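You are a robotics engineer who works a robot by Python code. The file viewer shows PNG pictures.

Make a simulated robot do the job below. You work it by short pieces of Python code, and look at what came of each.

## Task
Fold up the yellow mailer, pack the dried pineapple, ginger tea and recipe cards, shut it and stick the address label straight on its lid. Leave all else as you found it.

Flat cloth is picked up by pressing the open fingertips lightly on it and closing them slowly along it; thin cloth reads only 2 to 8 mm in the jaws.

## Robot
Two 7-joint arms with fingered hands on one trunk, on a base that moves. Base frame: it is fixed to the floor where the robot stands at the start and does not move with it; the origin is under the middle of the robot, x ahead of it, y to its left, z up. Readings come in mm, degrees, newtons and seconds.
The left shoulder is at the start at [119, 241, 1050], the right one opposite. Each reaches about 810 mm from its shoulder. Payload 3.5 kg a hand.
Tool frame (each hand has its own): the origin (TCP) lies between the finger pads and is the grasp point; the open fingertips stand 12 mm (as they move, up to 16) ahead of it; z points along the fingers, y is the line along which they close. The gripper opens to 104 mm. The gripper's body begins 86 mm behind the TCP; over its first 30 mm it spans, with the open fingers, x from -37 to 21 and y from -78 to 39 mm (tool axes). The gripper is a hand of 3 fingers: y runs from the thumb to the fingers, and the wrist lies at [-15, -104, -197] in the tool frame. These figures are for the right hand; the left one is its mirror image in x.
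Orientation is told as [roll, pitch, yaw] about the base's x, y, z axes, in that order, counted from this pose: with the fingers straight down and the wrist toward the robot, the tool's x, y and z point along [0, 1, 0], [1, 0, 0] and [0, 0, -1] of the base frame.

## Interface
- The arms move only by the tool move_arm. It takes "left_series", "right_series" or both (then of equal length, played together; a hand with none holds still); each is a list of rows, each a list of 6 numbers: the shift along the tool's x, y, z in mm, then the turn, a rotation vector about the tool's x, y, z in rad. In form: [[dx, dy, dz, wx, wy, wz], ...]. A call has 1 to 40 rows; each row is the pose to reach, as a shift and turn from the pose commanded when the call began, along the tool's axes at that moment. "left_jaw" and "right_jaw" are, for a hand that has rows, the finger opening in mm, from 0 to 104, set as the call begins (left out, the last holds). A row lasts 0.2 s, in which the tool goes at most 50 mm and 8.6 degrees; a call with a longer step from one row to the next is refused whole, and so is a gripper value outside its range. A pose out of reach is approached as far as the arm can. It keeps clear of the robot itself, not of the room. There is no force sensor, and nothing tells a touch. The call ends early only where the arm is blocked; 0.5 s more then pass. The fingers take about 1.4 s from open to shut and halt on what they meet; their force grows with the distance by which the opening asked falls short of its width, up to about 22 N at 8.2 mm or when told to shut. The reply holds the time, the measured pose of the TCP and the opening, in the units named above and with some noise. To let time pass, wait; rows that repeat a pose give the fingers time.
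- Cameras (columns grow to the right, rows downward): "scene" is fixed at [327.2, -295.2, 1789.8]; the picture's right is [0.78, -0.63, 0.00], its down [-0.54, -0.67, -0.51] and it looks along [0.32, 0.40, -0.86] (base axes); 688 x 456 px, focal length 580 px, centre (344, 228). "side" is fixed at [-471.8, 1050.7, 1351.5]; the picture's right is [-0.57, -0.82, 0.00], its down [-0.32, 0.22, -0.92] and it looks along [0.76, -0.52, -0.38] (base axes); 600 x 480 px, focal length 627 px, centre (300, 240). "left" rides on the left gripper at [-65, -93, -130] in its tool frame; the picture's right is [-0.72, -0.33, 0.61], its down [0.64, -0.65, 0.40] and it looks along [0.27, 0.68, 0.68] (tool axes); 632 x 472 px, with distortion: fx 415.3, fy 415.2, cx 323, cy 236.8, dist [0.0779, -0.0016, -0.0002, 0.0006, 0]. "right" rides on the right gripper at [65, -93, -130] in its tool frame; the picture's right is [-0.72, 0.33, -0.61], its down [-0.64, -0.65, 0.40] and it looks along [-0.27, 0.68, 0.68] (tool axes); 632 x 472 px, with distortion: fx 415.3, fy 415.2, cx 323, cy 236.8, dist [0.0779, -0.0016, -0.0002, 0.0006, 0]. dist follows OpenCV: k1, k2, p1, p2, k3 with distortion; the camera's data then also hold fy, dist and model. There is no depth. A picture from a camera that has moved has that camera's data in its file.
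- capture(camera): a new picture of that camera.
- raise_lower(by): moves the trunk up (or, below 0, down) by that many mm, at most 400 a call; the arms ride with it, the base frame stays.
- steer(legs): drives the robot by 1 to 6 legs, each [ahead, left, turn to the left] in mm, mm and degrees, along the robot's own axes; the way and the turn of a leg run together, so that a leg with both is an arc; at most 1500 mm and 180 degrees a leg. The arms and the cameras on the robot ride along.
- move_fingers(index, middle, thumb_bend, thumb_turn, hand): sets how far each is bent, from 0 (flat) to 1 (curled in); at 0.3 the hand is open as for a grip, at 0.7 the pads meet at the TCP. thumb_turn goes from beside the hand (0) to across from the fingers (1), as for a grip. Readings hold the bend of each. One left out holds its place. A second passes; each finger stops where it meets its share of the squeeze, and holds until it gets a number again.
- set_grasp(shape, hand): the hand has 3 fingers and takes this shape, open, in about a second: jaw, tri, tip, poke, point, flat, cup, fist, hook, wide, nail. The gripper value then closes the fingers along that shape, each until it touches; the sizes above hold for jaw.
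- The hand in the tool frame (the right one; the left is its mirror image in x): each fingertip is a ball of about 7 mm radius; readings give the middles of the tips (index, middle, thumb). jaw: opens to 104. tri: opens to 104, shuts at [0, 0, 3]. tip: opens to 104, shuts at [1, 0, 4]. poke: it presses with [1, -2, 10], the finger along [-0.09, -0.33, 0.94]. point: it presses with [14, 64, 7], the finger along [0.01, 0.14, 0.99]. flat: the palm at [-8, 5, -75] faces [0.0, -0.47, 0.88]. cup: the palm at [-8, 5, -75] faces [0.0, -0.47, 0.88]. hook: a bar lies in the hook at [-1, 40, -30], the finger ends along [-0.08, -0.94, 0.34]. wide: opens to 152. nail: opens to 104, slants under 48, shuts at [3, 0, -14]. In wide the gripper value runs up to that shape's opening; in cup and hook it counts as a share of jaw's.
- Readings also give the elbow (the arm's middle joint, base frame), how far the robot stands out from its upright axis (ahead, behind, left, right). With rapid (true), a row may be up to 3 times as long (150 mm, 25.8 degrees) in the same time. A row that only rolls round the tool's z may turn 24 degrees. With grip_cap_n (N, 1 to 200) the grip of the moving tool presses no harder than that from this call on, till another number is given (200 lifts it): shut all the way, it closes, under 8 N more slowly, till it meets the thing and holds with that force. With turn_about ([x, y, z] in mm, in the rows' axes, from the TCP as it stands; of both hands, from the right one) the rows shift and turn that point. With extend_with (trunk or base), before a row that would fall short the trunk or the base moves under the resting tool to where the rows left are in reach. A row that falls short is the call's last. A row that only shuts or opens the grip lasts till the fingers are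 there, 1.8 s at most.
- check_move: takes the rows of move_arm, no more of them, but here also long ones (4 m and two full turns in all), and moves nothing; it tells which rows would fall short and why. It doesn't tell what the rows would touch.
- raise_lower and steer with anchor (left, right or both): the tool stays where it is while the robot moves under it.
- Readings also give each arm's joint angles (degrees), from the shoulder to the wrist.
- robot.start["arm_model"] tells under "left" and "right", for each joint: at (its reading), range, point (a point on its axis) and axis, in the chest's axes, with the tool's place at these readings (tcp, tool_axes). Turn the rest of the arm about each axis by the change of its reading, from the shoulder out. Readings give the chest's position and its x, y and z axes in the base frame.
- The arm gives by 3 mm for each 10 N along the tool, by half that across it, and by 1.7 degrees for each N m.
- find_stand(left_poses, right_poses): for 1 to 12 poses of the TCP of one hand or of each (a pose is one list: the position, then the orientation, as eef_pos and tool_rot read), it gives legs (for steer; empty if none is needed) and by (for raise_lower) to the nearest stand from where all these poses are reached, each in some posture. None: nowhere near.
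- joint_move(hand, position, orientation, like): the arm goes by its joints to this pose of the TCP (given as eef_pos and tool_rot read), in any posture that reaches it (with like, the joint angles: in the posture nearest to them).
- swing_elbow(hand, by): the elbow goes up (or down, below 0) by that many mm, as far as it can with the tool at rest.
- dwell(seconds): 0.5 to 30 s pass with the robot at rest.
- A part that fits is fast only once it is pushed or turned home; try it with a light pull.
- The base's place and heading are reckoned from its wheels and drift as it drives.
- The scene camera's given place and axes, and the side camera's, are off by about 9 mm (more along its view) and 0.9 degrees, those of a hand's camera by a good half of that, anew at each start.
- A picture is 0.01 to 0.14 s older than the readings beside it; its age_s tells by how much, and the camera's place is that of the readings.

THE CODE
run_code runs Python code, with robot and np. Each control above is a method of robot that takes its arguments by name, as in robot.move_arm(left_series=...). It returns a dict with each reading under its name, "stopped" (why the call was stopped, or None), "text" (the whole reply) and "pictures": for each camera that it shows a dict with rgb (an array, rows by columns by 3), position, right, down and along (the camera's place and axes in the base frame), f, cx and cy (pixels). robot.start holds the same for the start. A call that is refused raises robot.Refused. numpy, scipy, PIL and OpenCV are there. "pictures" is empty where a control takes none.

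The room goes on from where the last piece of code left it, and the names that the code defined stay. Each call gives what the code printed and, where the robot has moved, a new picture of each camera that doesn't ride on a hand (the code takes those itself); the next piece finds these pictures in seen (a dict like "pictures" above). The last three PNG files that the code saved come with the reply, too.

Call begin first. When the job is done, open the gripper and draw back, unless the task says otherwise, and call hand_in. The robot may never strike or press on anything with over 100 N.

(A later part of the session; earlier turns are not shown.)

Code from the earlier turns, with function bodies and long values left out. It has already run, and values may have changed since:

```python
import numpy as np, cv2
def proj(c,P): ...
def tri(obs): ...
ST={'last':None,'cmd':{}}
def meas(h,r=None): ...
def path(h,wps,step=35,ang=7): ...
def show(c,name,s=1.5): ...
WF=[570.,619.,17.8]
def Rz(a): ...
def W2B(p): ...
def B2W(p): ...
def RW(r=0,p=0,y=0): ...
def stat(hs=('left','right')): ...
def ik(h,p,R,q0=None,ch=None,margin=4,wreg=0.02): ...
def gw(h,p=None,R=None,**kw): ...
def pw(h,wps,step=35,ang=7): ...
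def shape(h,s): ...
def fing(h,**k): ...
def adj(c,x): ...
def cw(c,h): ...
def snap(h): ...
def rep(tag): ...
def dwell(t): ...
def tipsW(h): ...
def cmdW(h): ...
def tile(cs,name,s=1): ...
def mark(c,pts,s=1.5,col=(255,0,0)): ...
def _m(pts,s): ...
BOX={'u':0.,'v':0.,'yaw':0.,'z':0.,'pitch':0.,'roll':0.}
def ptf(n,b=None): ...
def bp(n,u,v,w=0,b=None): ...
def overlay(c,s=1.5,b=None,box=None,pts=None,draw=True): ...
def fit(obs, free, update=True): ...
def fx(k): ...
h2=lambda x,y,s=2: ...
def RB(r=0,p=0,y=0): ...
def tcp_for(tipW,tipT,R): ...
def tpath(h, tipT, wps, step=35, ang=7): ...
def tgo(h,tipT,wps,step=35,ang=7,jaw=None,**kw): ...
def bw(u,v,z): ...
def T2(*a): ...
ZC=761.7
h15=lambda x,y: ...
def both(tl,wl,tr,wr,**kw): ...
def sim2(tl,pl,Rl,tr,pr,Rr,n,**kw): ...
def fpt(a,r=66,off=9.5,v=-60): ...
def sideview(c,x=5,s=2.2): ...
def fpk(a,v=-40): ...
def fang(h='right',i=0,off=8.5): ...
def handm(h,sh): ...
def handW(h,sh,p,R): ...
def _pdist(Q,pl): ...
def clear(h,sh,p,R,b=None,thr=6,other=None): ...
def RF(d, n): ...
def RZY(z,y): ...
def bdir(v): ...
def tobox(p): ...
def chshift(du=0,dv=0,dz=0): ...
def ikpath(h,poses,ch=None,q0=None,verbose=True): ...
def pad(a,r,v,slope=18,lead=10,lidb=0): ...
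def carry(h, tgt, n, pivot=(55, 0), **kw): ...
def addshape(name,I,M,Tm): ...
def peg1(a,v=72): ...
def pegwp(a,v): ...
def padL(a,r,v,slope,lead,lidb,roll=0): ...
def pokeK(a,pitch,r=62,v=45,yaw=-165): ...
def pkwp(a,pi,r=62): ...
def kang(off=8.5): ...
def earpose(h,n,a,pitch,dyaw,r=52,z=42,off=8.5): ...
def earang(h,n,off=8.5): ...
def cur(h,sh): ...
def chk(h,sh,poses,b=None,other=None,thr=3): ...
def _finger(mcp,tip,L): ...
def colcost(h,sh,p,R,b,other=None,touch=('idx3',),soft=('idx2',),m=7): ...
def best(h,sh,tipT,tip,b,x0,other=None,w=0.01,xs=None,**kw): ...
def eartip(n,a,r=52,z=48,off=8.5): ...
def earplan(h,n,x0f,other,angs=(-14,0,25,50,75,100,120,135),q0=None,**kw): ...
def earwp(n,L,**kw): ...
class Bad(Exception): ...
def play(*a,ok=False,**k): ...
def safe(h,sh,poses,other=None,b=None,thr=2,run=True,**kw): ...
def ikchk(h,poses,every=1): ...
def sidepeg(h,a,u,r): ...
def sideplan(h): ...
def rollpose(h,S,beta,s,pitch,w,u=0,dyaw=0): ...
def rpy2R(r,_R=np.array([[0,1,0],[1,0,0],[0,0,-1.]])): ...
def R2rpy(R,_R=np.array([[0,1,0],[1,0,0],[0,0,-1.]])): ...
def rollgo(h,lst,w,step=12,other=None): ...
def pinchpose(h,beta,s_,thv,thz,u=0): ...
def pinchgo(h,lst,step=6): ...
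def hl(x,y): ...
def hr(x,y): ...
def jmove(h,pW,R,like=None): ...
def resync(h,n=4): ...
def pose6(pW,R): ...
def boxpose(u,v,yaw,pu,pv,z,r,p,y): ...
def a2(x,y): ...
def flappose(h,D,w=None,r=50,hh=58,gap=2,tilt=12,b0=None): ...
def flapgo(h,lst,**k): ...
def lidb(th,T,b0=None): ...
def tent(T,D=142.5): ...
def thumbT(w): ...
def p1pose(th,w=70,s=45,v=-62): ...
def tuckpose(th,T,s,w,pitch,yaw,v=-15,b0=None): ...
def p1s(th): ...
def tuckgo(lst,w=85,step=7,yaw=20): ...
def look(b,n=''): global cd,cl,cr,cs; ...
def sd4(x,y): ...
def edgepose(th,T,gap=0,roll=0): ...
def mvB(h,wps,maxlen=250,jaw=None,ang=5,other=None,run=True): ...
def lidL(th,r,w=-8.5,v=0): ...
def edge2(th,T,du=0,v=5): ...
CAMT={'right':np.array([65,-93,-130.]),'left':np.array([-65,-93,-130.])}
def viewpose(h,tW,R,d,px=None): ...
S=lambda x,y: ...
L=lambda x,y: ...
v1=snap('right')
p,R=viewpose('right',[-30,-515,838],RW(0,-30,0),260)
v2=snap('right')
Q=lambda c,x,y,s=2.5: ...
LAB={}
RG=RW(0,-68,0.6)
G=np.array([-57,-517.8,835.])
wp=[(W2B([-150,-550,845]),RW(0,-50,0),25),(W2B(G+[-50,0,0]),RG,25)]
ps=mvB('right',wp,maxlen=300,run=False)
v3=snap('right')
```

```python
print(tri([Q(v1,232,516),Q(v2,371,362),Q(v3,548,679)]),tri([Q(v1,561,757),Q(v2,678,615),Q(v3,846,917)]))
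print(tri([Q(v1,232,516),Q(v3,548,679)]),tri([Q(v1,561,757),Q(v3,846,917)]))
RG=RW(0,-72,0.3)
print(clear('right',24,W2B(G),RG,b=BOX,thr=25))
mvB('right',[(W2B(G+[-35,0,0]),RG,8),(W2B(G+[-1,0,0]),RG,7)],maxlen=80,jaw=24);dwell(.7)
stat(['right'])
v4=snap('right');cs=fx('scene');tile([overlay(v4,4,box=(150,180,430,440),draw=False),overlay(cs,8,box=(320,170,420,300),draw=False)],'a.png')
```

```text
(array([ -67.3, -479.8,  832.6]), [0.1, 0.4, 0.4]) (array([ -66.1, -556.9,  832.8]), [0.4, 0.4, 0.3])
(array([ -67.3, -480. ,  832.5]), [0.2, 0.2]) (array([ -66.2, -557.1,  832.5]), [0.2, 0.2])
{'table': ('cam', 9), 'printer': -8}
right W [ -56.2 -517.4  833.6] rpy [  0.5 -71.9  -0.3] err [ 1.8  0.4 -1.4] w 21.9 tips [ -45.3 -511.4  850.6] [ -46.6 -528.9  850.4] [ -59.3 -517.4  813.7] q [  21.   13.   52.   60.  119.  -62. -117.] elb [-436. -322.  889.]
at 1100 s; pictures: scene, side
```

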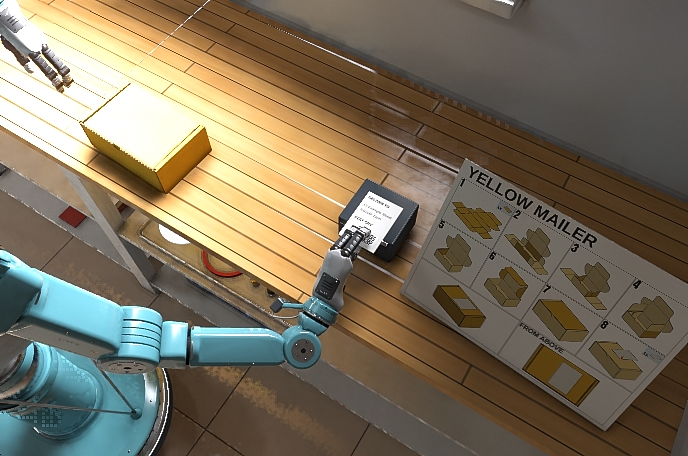

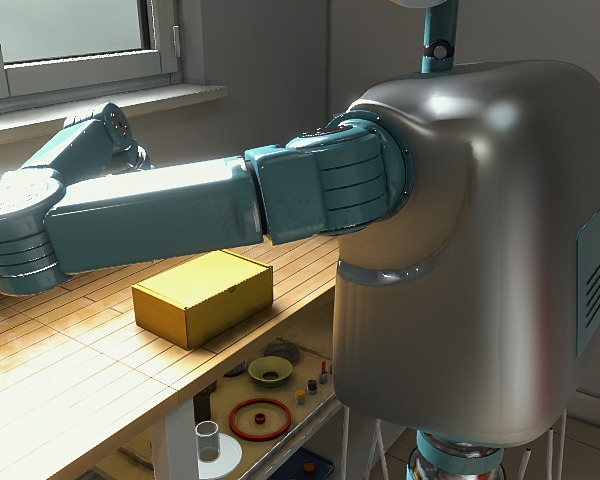

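```python
tile([overlay(v4,3,box=(150,180,430,440),draw=False),overlay(cs,6,box=(320,170,420,300),draw=False)],'c.png')
```

```text
at 1100 s; pictures: c.png
```

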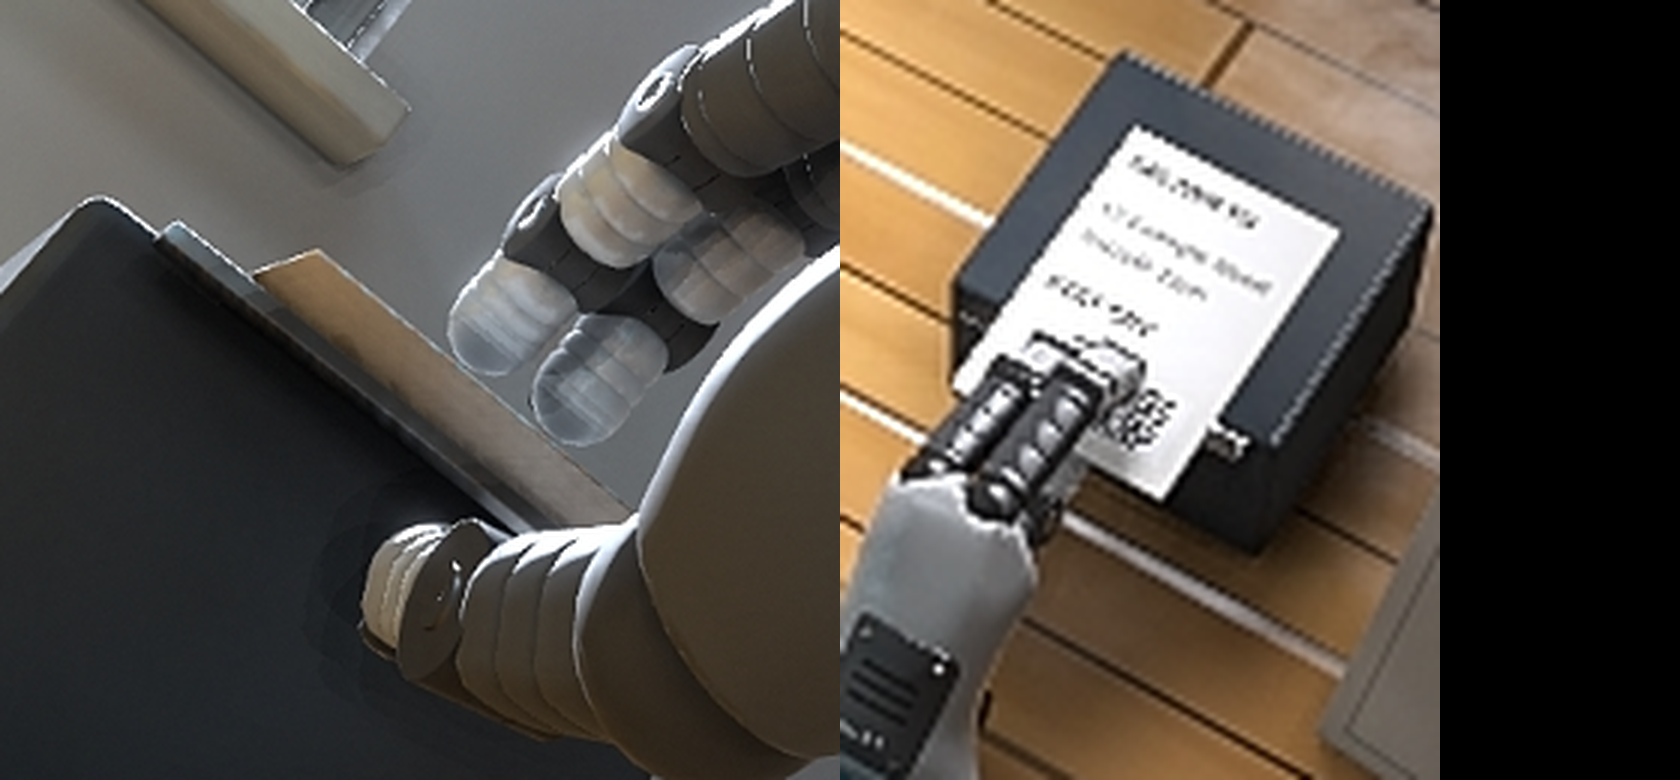

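```python
hold=lambda h,n=3:[ST['cmd'][h]]*n
play(right=hold('right',3),rj=10,grip_cap_n=6)
play(right=hold('right',8),rj=0,grip_cap_n=6);dwell(.5)
stat(['right']);print(ST['last']['right_bend'])
v4=snap('right');cs=fx('scene');tile([overlay(v4,3,box=(150,180,430,440),draw=False),overlay(cs,6,box=(320,170,420,300),draw=False)],'c.png')
```

```text
right W [ -55.1 -517.7  835.2] rpy [  0.5 -72.2  -0.2] err [2.9 0.1 0.2] w 0.6 tips [ -48.7 -511.   840.3] [ -48.7 -529.2  841.3] [ -55.2 -518.1  828.3] q [  21.   13.   52.   60.  119.  -62. -117.] elb [-434. -321.  887.]
[0.69, 0.7, 0.69, 1.0]
at 1104 s; pictures: scene, side, c.png
```

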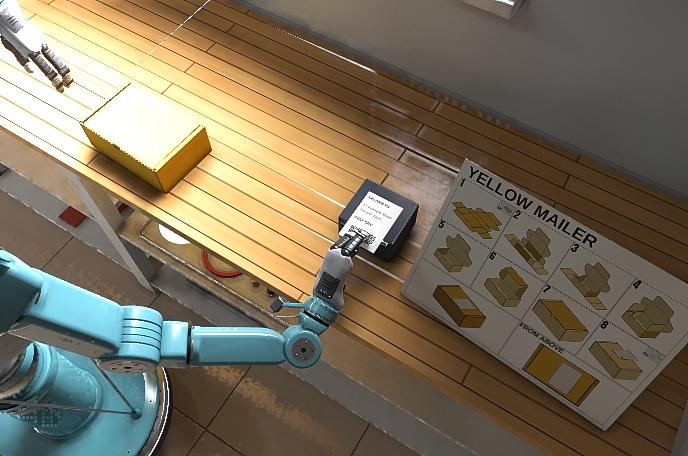

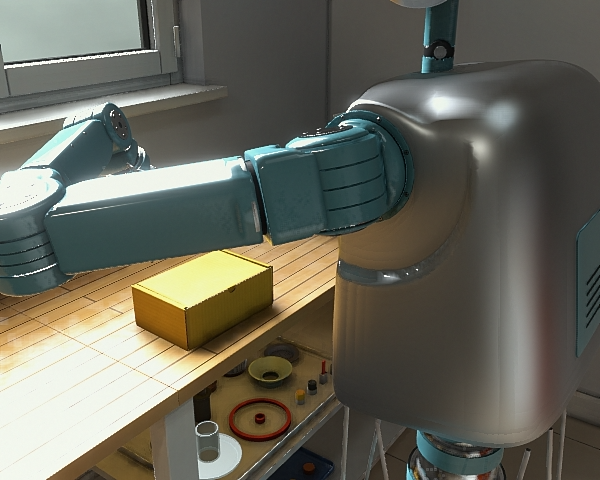

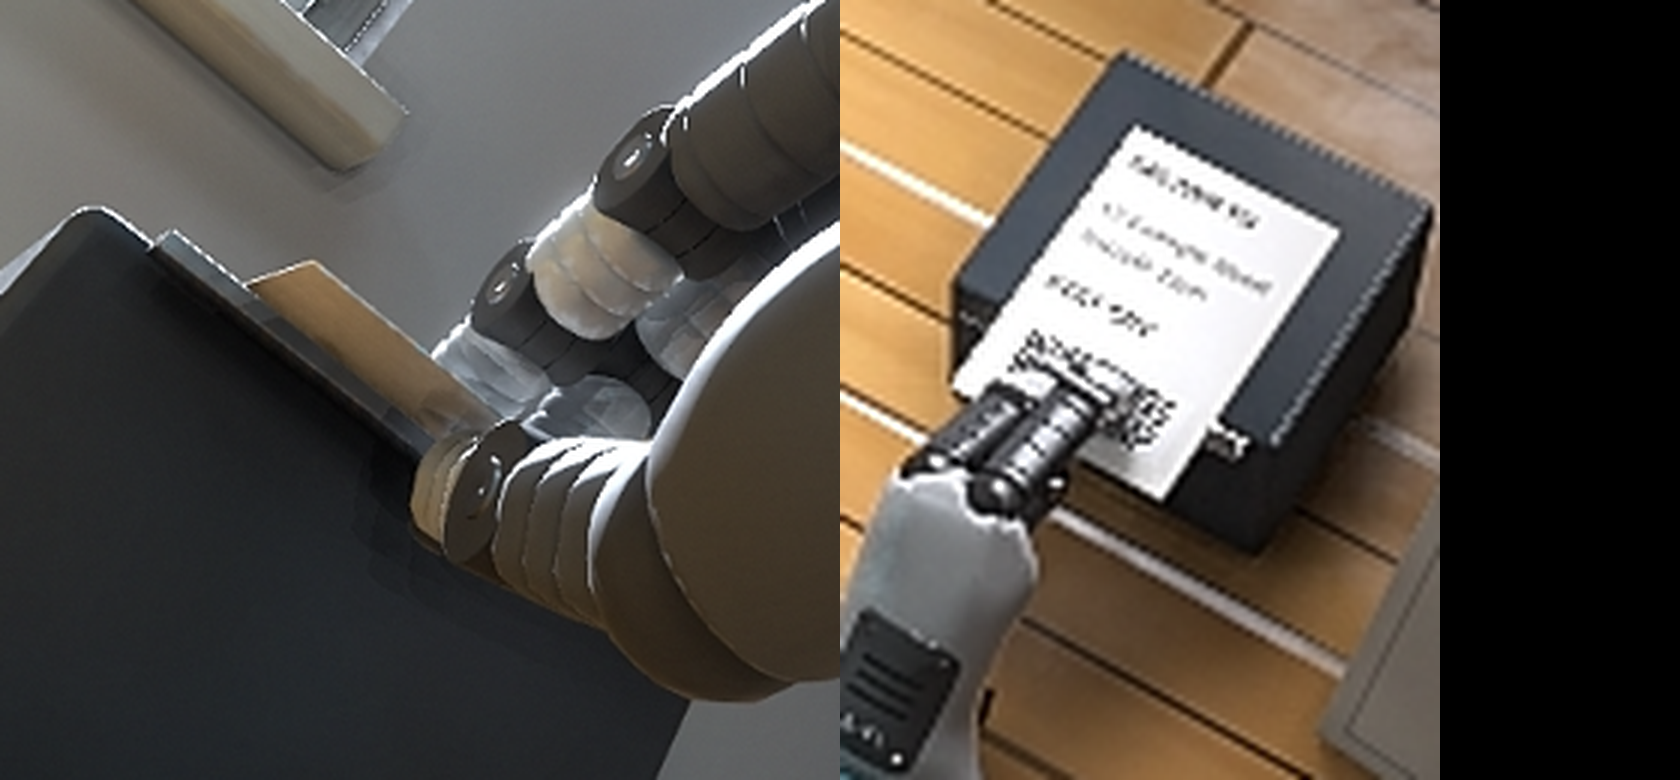

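```python
p0=cmdW('right')
mvB('right',[(W2B(p0+[0,0,15]),RG,2.5)],maxlen=20,jaw=0);dwell(.5)
stat(['right']);print(ST['last']['right_bend'])
v4=snap('right');cs=fx('scene');cl=snap('left')
tile([overlay(v4,3,box=(150,180,430,440),draw=False),overlay(cs,6,box=(320,170,420,300),draw=False)],'c.png')
tile([overlay(cl,7,box=(140,40,280,160),draw=False)],'b.png')
```

```text
right W [ -57.2 -518.6  849.7] rpy [  0.6 -72.   -0.2] err [ 0.8 -0.8 -0.3] w 0.1 tips [ -51.9 -512.7  852.4] [ -51.5 -528.6  854.5] [ -58.6 -518.7  841.4] q [  20.   12.   52.   64.  118.  -59. -114.] elb [-439. -317.  884.]
[0.7, 0.7, 0.71, 1.0]
at 1106 s; pictures: scene, side, c.png, b.png
```

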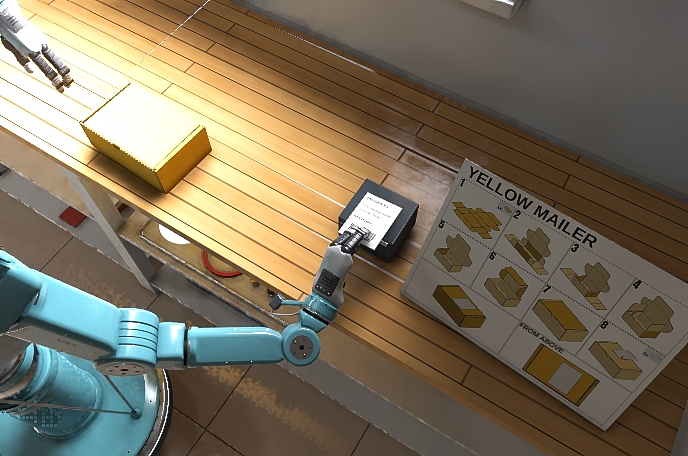

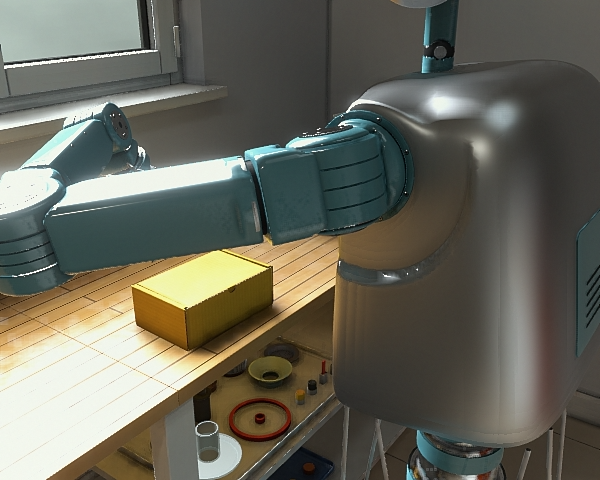

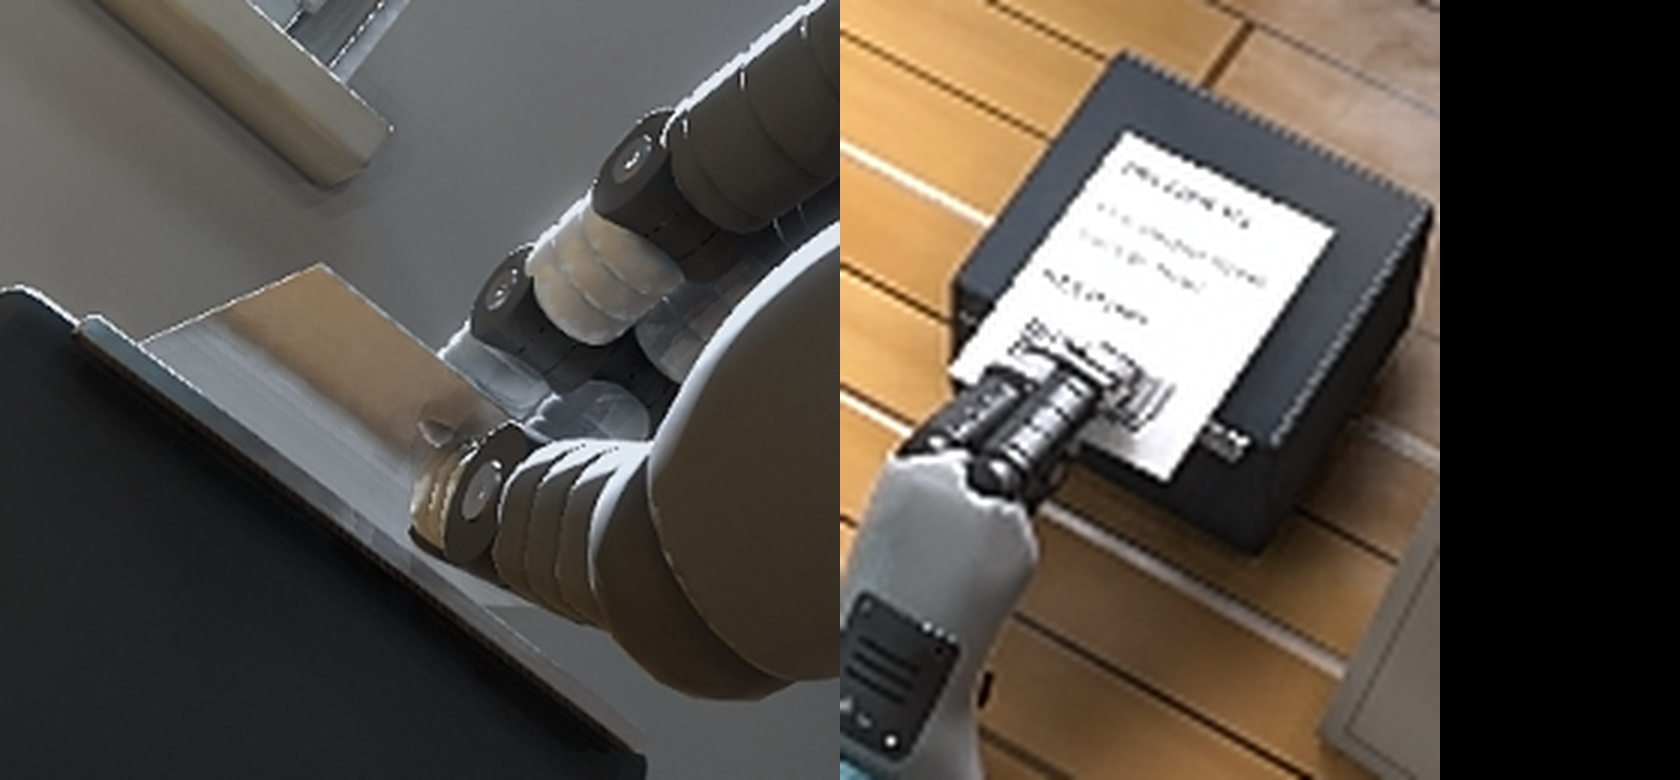

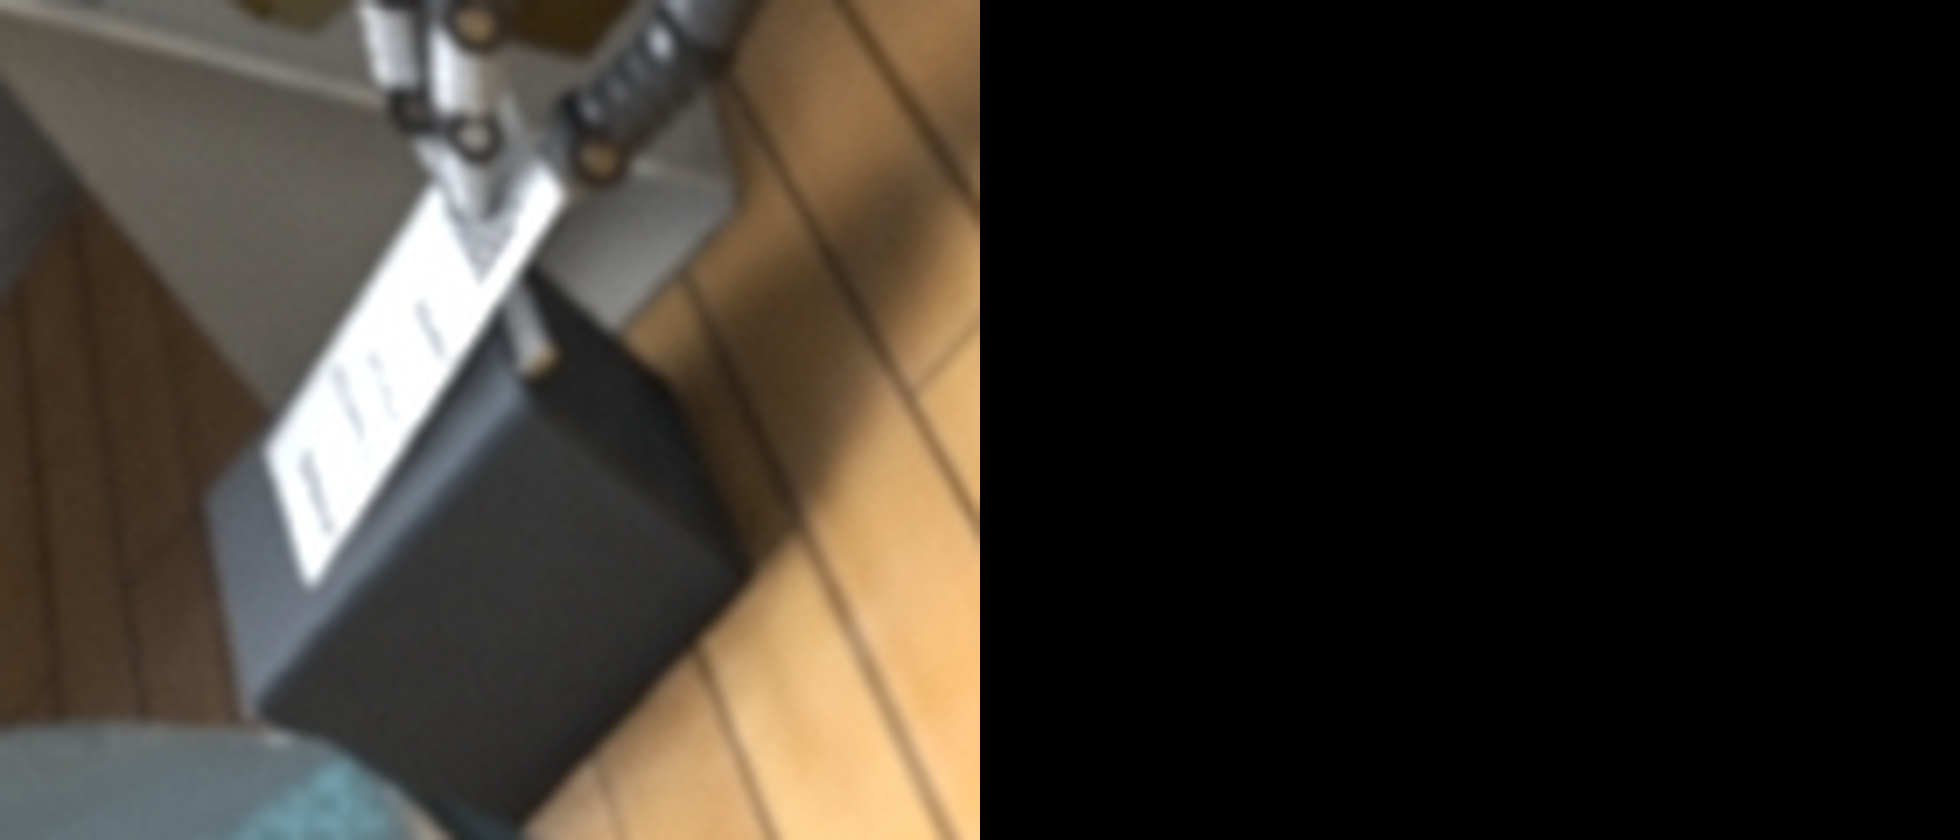

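```python
p0=cmdW('right')
mvB('right',[(W2B(p0+[0,0,30]),RG,4),(W2B(p0+[0,0,75]),RG,8)],maxlen=80,jaw=0);dwell(.5)
stat(['right']);print(ST['last']['right_bend'])
v4=snap('right');cs=fx('scene');cl=snap('left')
tile([overlay(v4,2,box=(80,140,500,472),draw=False),overlay(cs,6,box=(320,160,420,280),draw=False)],'c.png')
tile([overlay(cl,5,box=(110,0,280,160),draw=False)],'b.png')
```

```text
right W [ -57.4 -519.2  924.9] rpy [  0.6 -72.   -0.3] err [ 0.6 -1.4 -0.1] w 0.5 tips [ -52.1 -513.4  927.6] [ -51.1 -530.3  930.2] [ -57.4 -519.4  918. ] q [ 15.  14.  47.  83. 114. -48. -98.] elb [-462. -321.  884.]
[0.71, 0.7, 0.71, 1.0]
at 1110 s; pictures: scene, side, c.png, b.png
```

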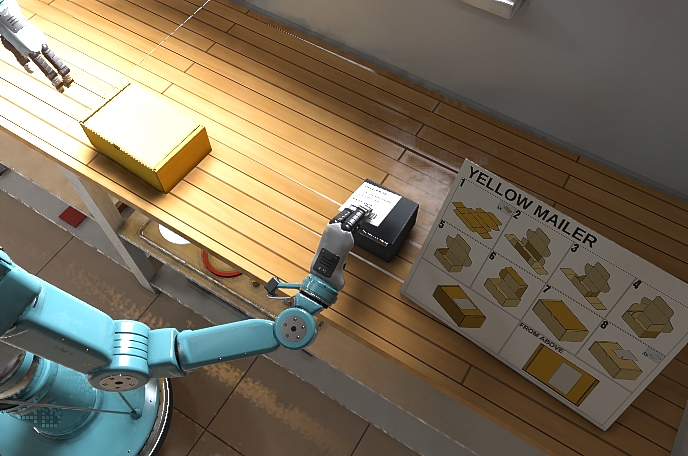

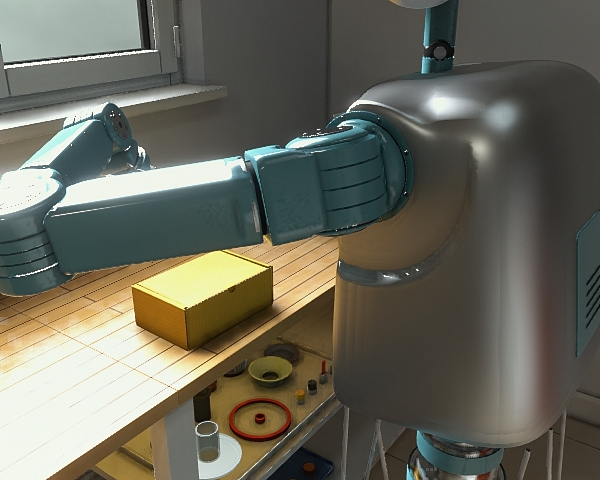

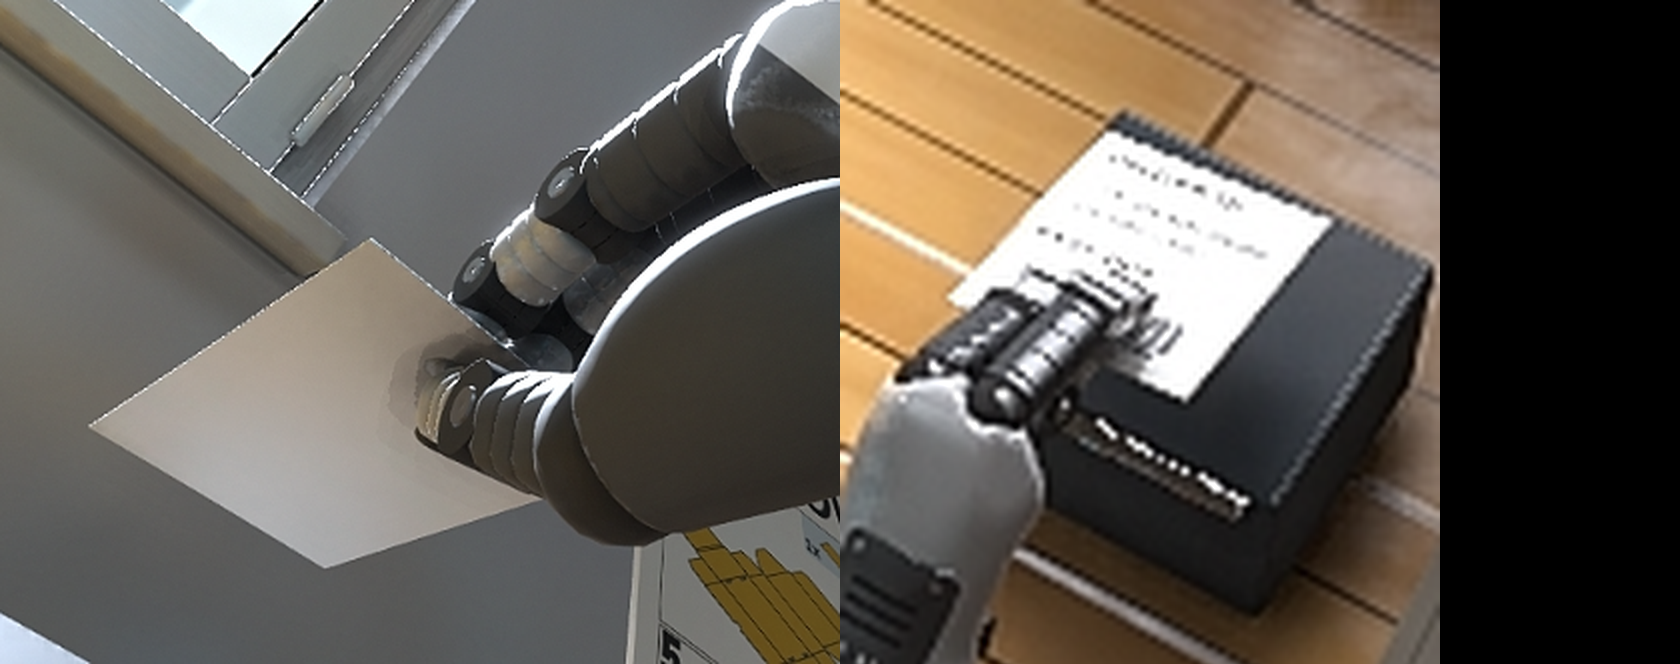

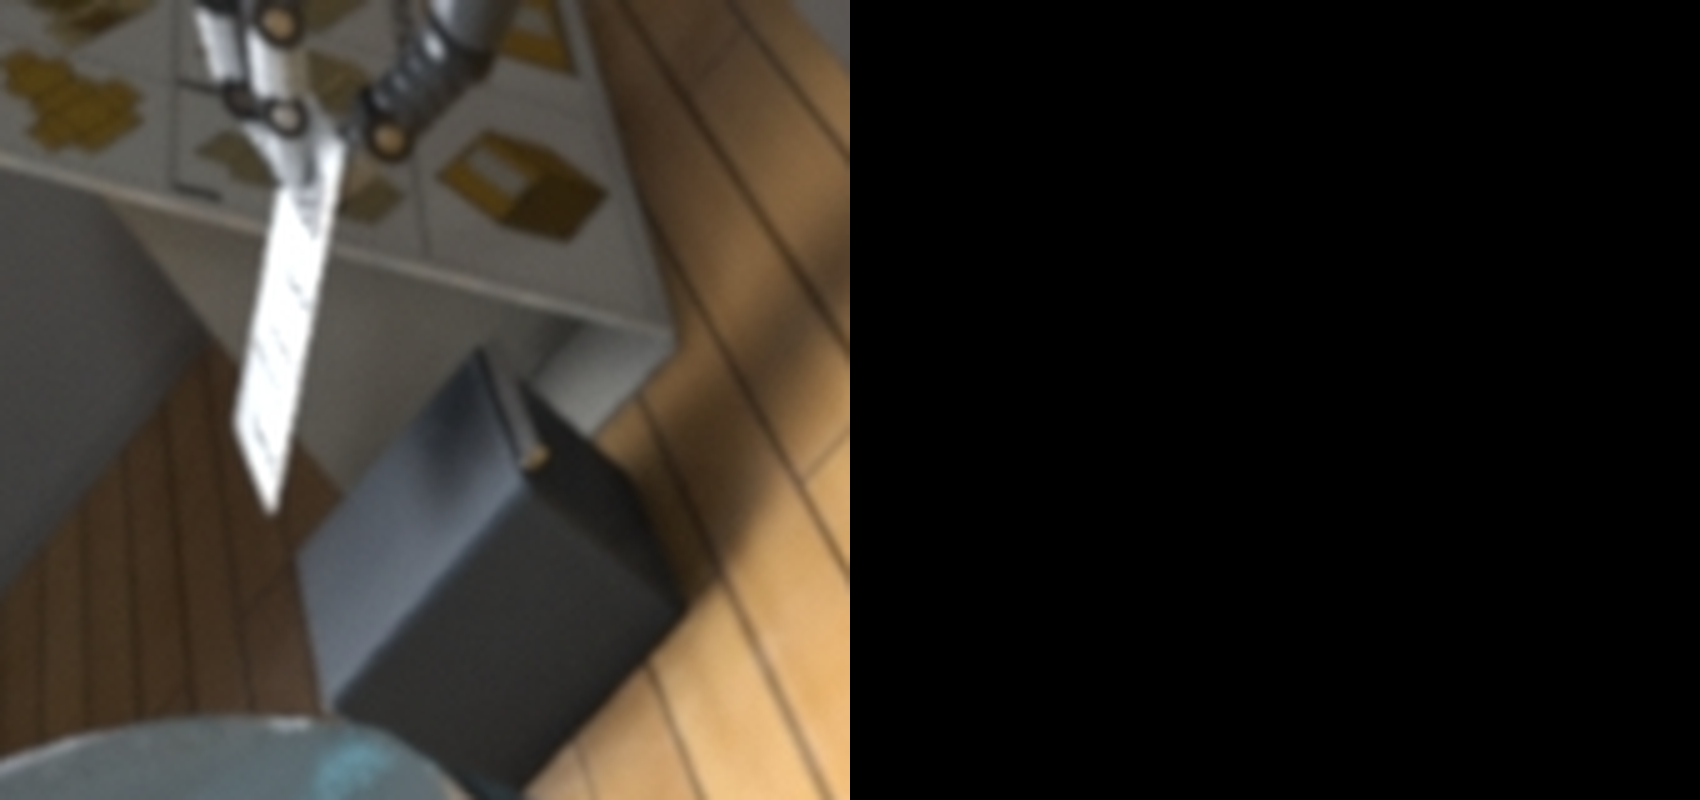

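```python
from scipy.spatial.transform import Rotation as Rot
from scipy.optimize import least_squares as LS
LW,LL=76.4,115.4
LC={'farL':(LL/2,LW/2,0),'farR':(LL/2,-LW/2,0),'nearL':(-LL/2,LW/2,0),'nearR':(-LL/2,-LW/2,0)}
def cp(c,box,s,x,y,ox=0): return (c,box[0]+(x-ox)/s-.5,box[1]+y/s-.5)
def labfit(obs,x0):
    def res(x):
        Rl=Rot.from_euler('xyz',x[3:],degrees=True).as_matrix();o=[]
        for n,(c,px,py),w in obs:
            q=np.array(proj(c,x[:3]+Rl@np.array(LC[n]))).ravel()[:2];o+=[w*(q[0]-px),w*(q[1]-py)]
        return o
    s=LS(res,x0);print('label centre',s.x[:3].round(1),'roll,pitch,yaw',s.x[3:].round(2),'res',np.round(s.fun,1));return s.x
R_=lambda x,y:cp(v4,(80,140),2,x,y);S_=lambda x,y:cp(cs,(320,160),6,x,y,840);L_=lambda x,y:cp(cl,(110,0),5,x,y)
o1=[('nearL',R_(372,238),1),('farL',R_(89,427),1),('farR',R_(326,568),1)]
o2=[('farL',S_(1110,128),1),('farR',S_(1334,218),1),('nearL',S_(947,298),1),('nearR',S_(1186,404),1),('farL',L_(273,517),.7),('farR',L_(234,420),.7),('nearL',L_(345,150),.7)]
x1=labfit(o1,[-15,-518,900,0,28,0]);x2=labfit(o1+o2,x1)
print(meas('right'))
```

```text
label centre [ -18.1 -516.4  905.1] roll,pitch,yaw [-2.6 24.2  3.7] res [-0.  0.  0. -0.  0. -0.]
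label centre [ -13.9 -517.1  905.9] roll,pitch,yaw [-2.6 24.9  3.8] res [-0.5 -0.2  0.8  0.1 -1.1 -1.   0.9  1.7  0.4  1.8  0.8  0.6  0.5 -0.1
  0.1 -0.7  1.   0.4 -0.2 -0.7]
(array([677.9,  93.8, 924.9]), array([[-0.3,  0.3,  0.9],
       [ 0.9,  0.1,  0.3],
       [ 0. ,  1. , -0.3]]))
at 1110 s; pictures: none, as the robot has not moved
```

```python
def labT(x,h='right'):
    p,R=ST['cmd'][h];Rw=Rz(WF[2])
    Rl=Rw@Rot.from_euler('xyz',x[3:],degrees=True).as_matrix()
    return R.T@(W2B(x[:3])-p),R.T@Rl
LT_p,LT_R=labT(x2);print(LT_p,Rot.from_matrix(LT_R).as_euler('xyz',degrees=True))
def laypose(gap,tau,du=0,dv=0,dyaw=0,droll=0):
    Rl=Rot.from_euler('xyz',[droll,tau,BOX['yaw']+dyaw],degrees=True).as_matrix()
    far=bw(-1.0+LL/2+du,-20+dv,ZC+82.5+gap);c=far-Rl@[LL/2,0,0]
    R=Rz(WF[2])@Rl@LT_R.T;return W2B(c)-R@LT_p,R
p,R=laypose(0,21);print(B2W(p),tobox(B2W(p)),R2rpy(R)-np.array([0,0,WF[2]]))
print(clear('right',0,p,R,b=BOX,thr=25))
wr=[(W2B([-110,-400,935]),RG,25),(*laypose(45,21,du=-10),25),(*laypose(15,21),10)]
ps=path('right',wr);print(ikchk('right',ps+[laypose(0,21),laypose(0,21,du=-60)]))
pl,Rl_=viewpose('left',bw(0,0,ZC+82),RW(0,20,-80),330,px=(430,190));print(B2W(pl),B2W(pl+Rl_@CAMT['left']))
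wl=[(pl,Rl_,30)];pp=mvB('left',wl,run=False);chk('left',70,pp,b=BOX,thr=20)
mvB('left',wl,jaw=40);dwell(.7)
cl=snap('left');cs=fx('scene');cd=fx('side')
tile([overlay(cl,2.5,BOX,draw=False)],'a.png');tile([overlay(cl,2.5,BOX)],'b.png')
```

```text
[ 0.4 -4.6 47.8] [-28.5 -82.4 -65.4]
[-112.3   -9.9  881.1] [-42.4 -17.7 119.4] [ 10.8 -75.5 -16.3]
{'F': ('th2', 15), 'Ld': ('th2', 17), 'T': ('th2', 17)}
right hand would fall short: row 12, 13, 14, 15, 16, 17, 18, 19, 20, 21, 22, 23, 24, 25, 26, 27, 28 (row 12: the arm would meet the robot's body; short by 25.0 mm and 0.0 degrees; another posture of the arm reaches the last pose; with extend_with the robot looks for a place from which the rows are in reach)
right fingertips at the last pose, as now bent (base frame): [[412.0, 549.0, 885.0], [416.0, 532.0, 886.0], [408.0, 542.0, 875.0]]
99
[-21.6  87.2 999.5] [ -93.   118.2 1153.4]
at 1112 s; pictures: scene, side
```

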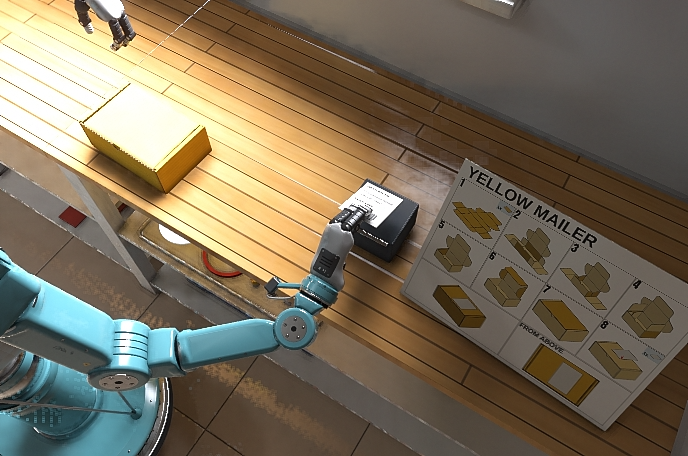

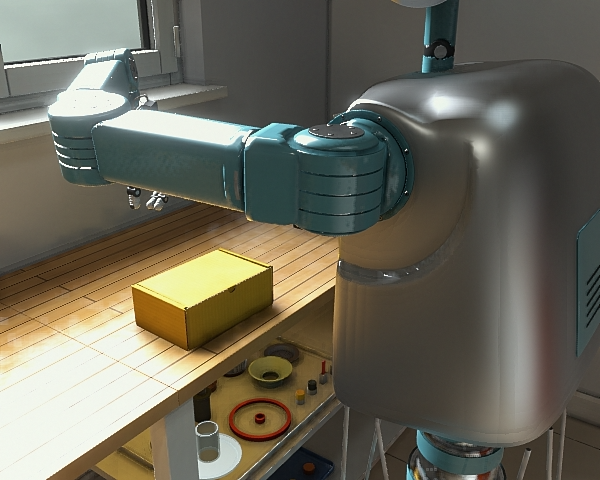

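```python
from PIL import Image
def sv(im,name):
    if isinstance(im,dict): im=Image.fromarray(im['rgb'])
    if isinstance(im,np.ndarray): im=Image.fromarray(im)
    im.save(name)
print(type(overlay(cl,2.5,BOX)))
sv(overlay(cl,2.5,BOX,draw=False),'a.png');sv(overlay(cl,2.5,BOX),'b.png')
pf,Rf=laypose(0,21)
pose=lambda p,R:[float(x) for x in list(p)+list(R2rpy(R))]
print(robot.find_stand(right_poses=[pose(pf,Rf),pose(*laypose(0,21,du=-60))]))
q0=np.array(ST['last']['right_joint angles'],float)
for qq in ([15,14,47,83,114,-48,-98],[40,20,0,100,100,-40,-60],[50,30,-30,100,120,-60,-90],[30,40,-20,110,60,60,-90],[30,40,-20,110,-60,70,60]):
    try:
        r_=ik('right',pf,Rf,np.array(qq,float));print(r_)
    except Exception as e: print(e)
```

```text
<class 'PIL.Image.Image'>
{'stopped': None, 'text': 'legs: []\nby: 0.0', 'legs': [], 'by': 0.0, 'pictures': {}}
(array([ -14.2,  -19. ,  -12.6,  105.4,  148.1,  -24. , -168. ]), 65.34298231709879)
(array([  0.5,  -5.5, -41.5,  90.2,  49.3,  53.3, -65.3]), 0.023514144178624727)
(array([  6.9,   0.6, -50.8,  90.2,  61.6,  61.2, -71.7]), 0.02974734220405419)
(array([  9.2,   2.4, -53.9,  90.2,  65.2,  63.9, -73.2]), 0.00820147751108168)
(array([ -8.7, -19. , -25.9,  90.2,  20. ,  43.3, -46. ]), 0.05280092484574887)
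at 1112 s; pictures: scene, side, a.png, b.png
```

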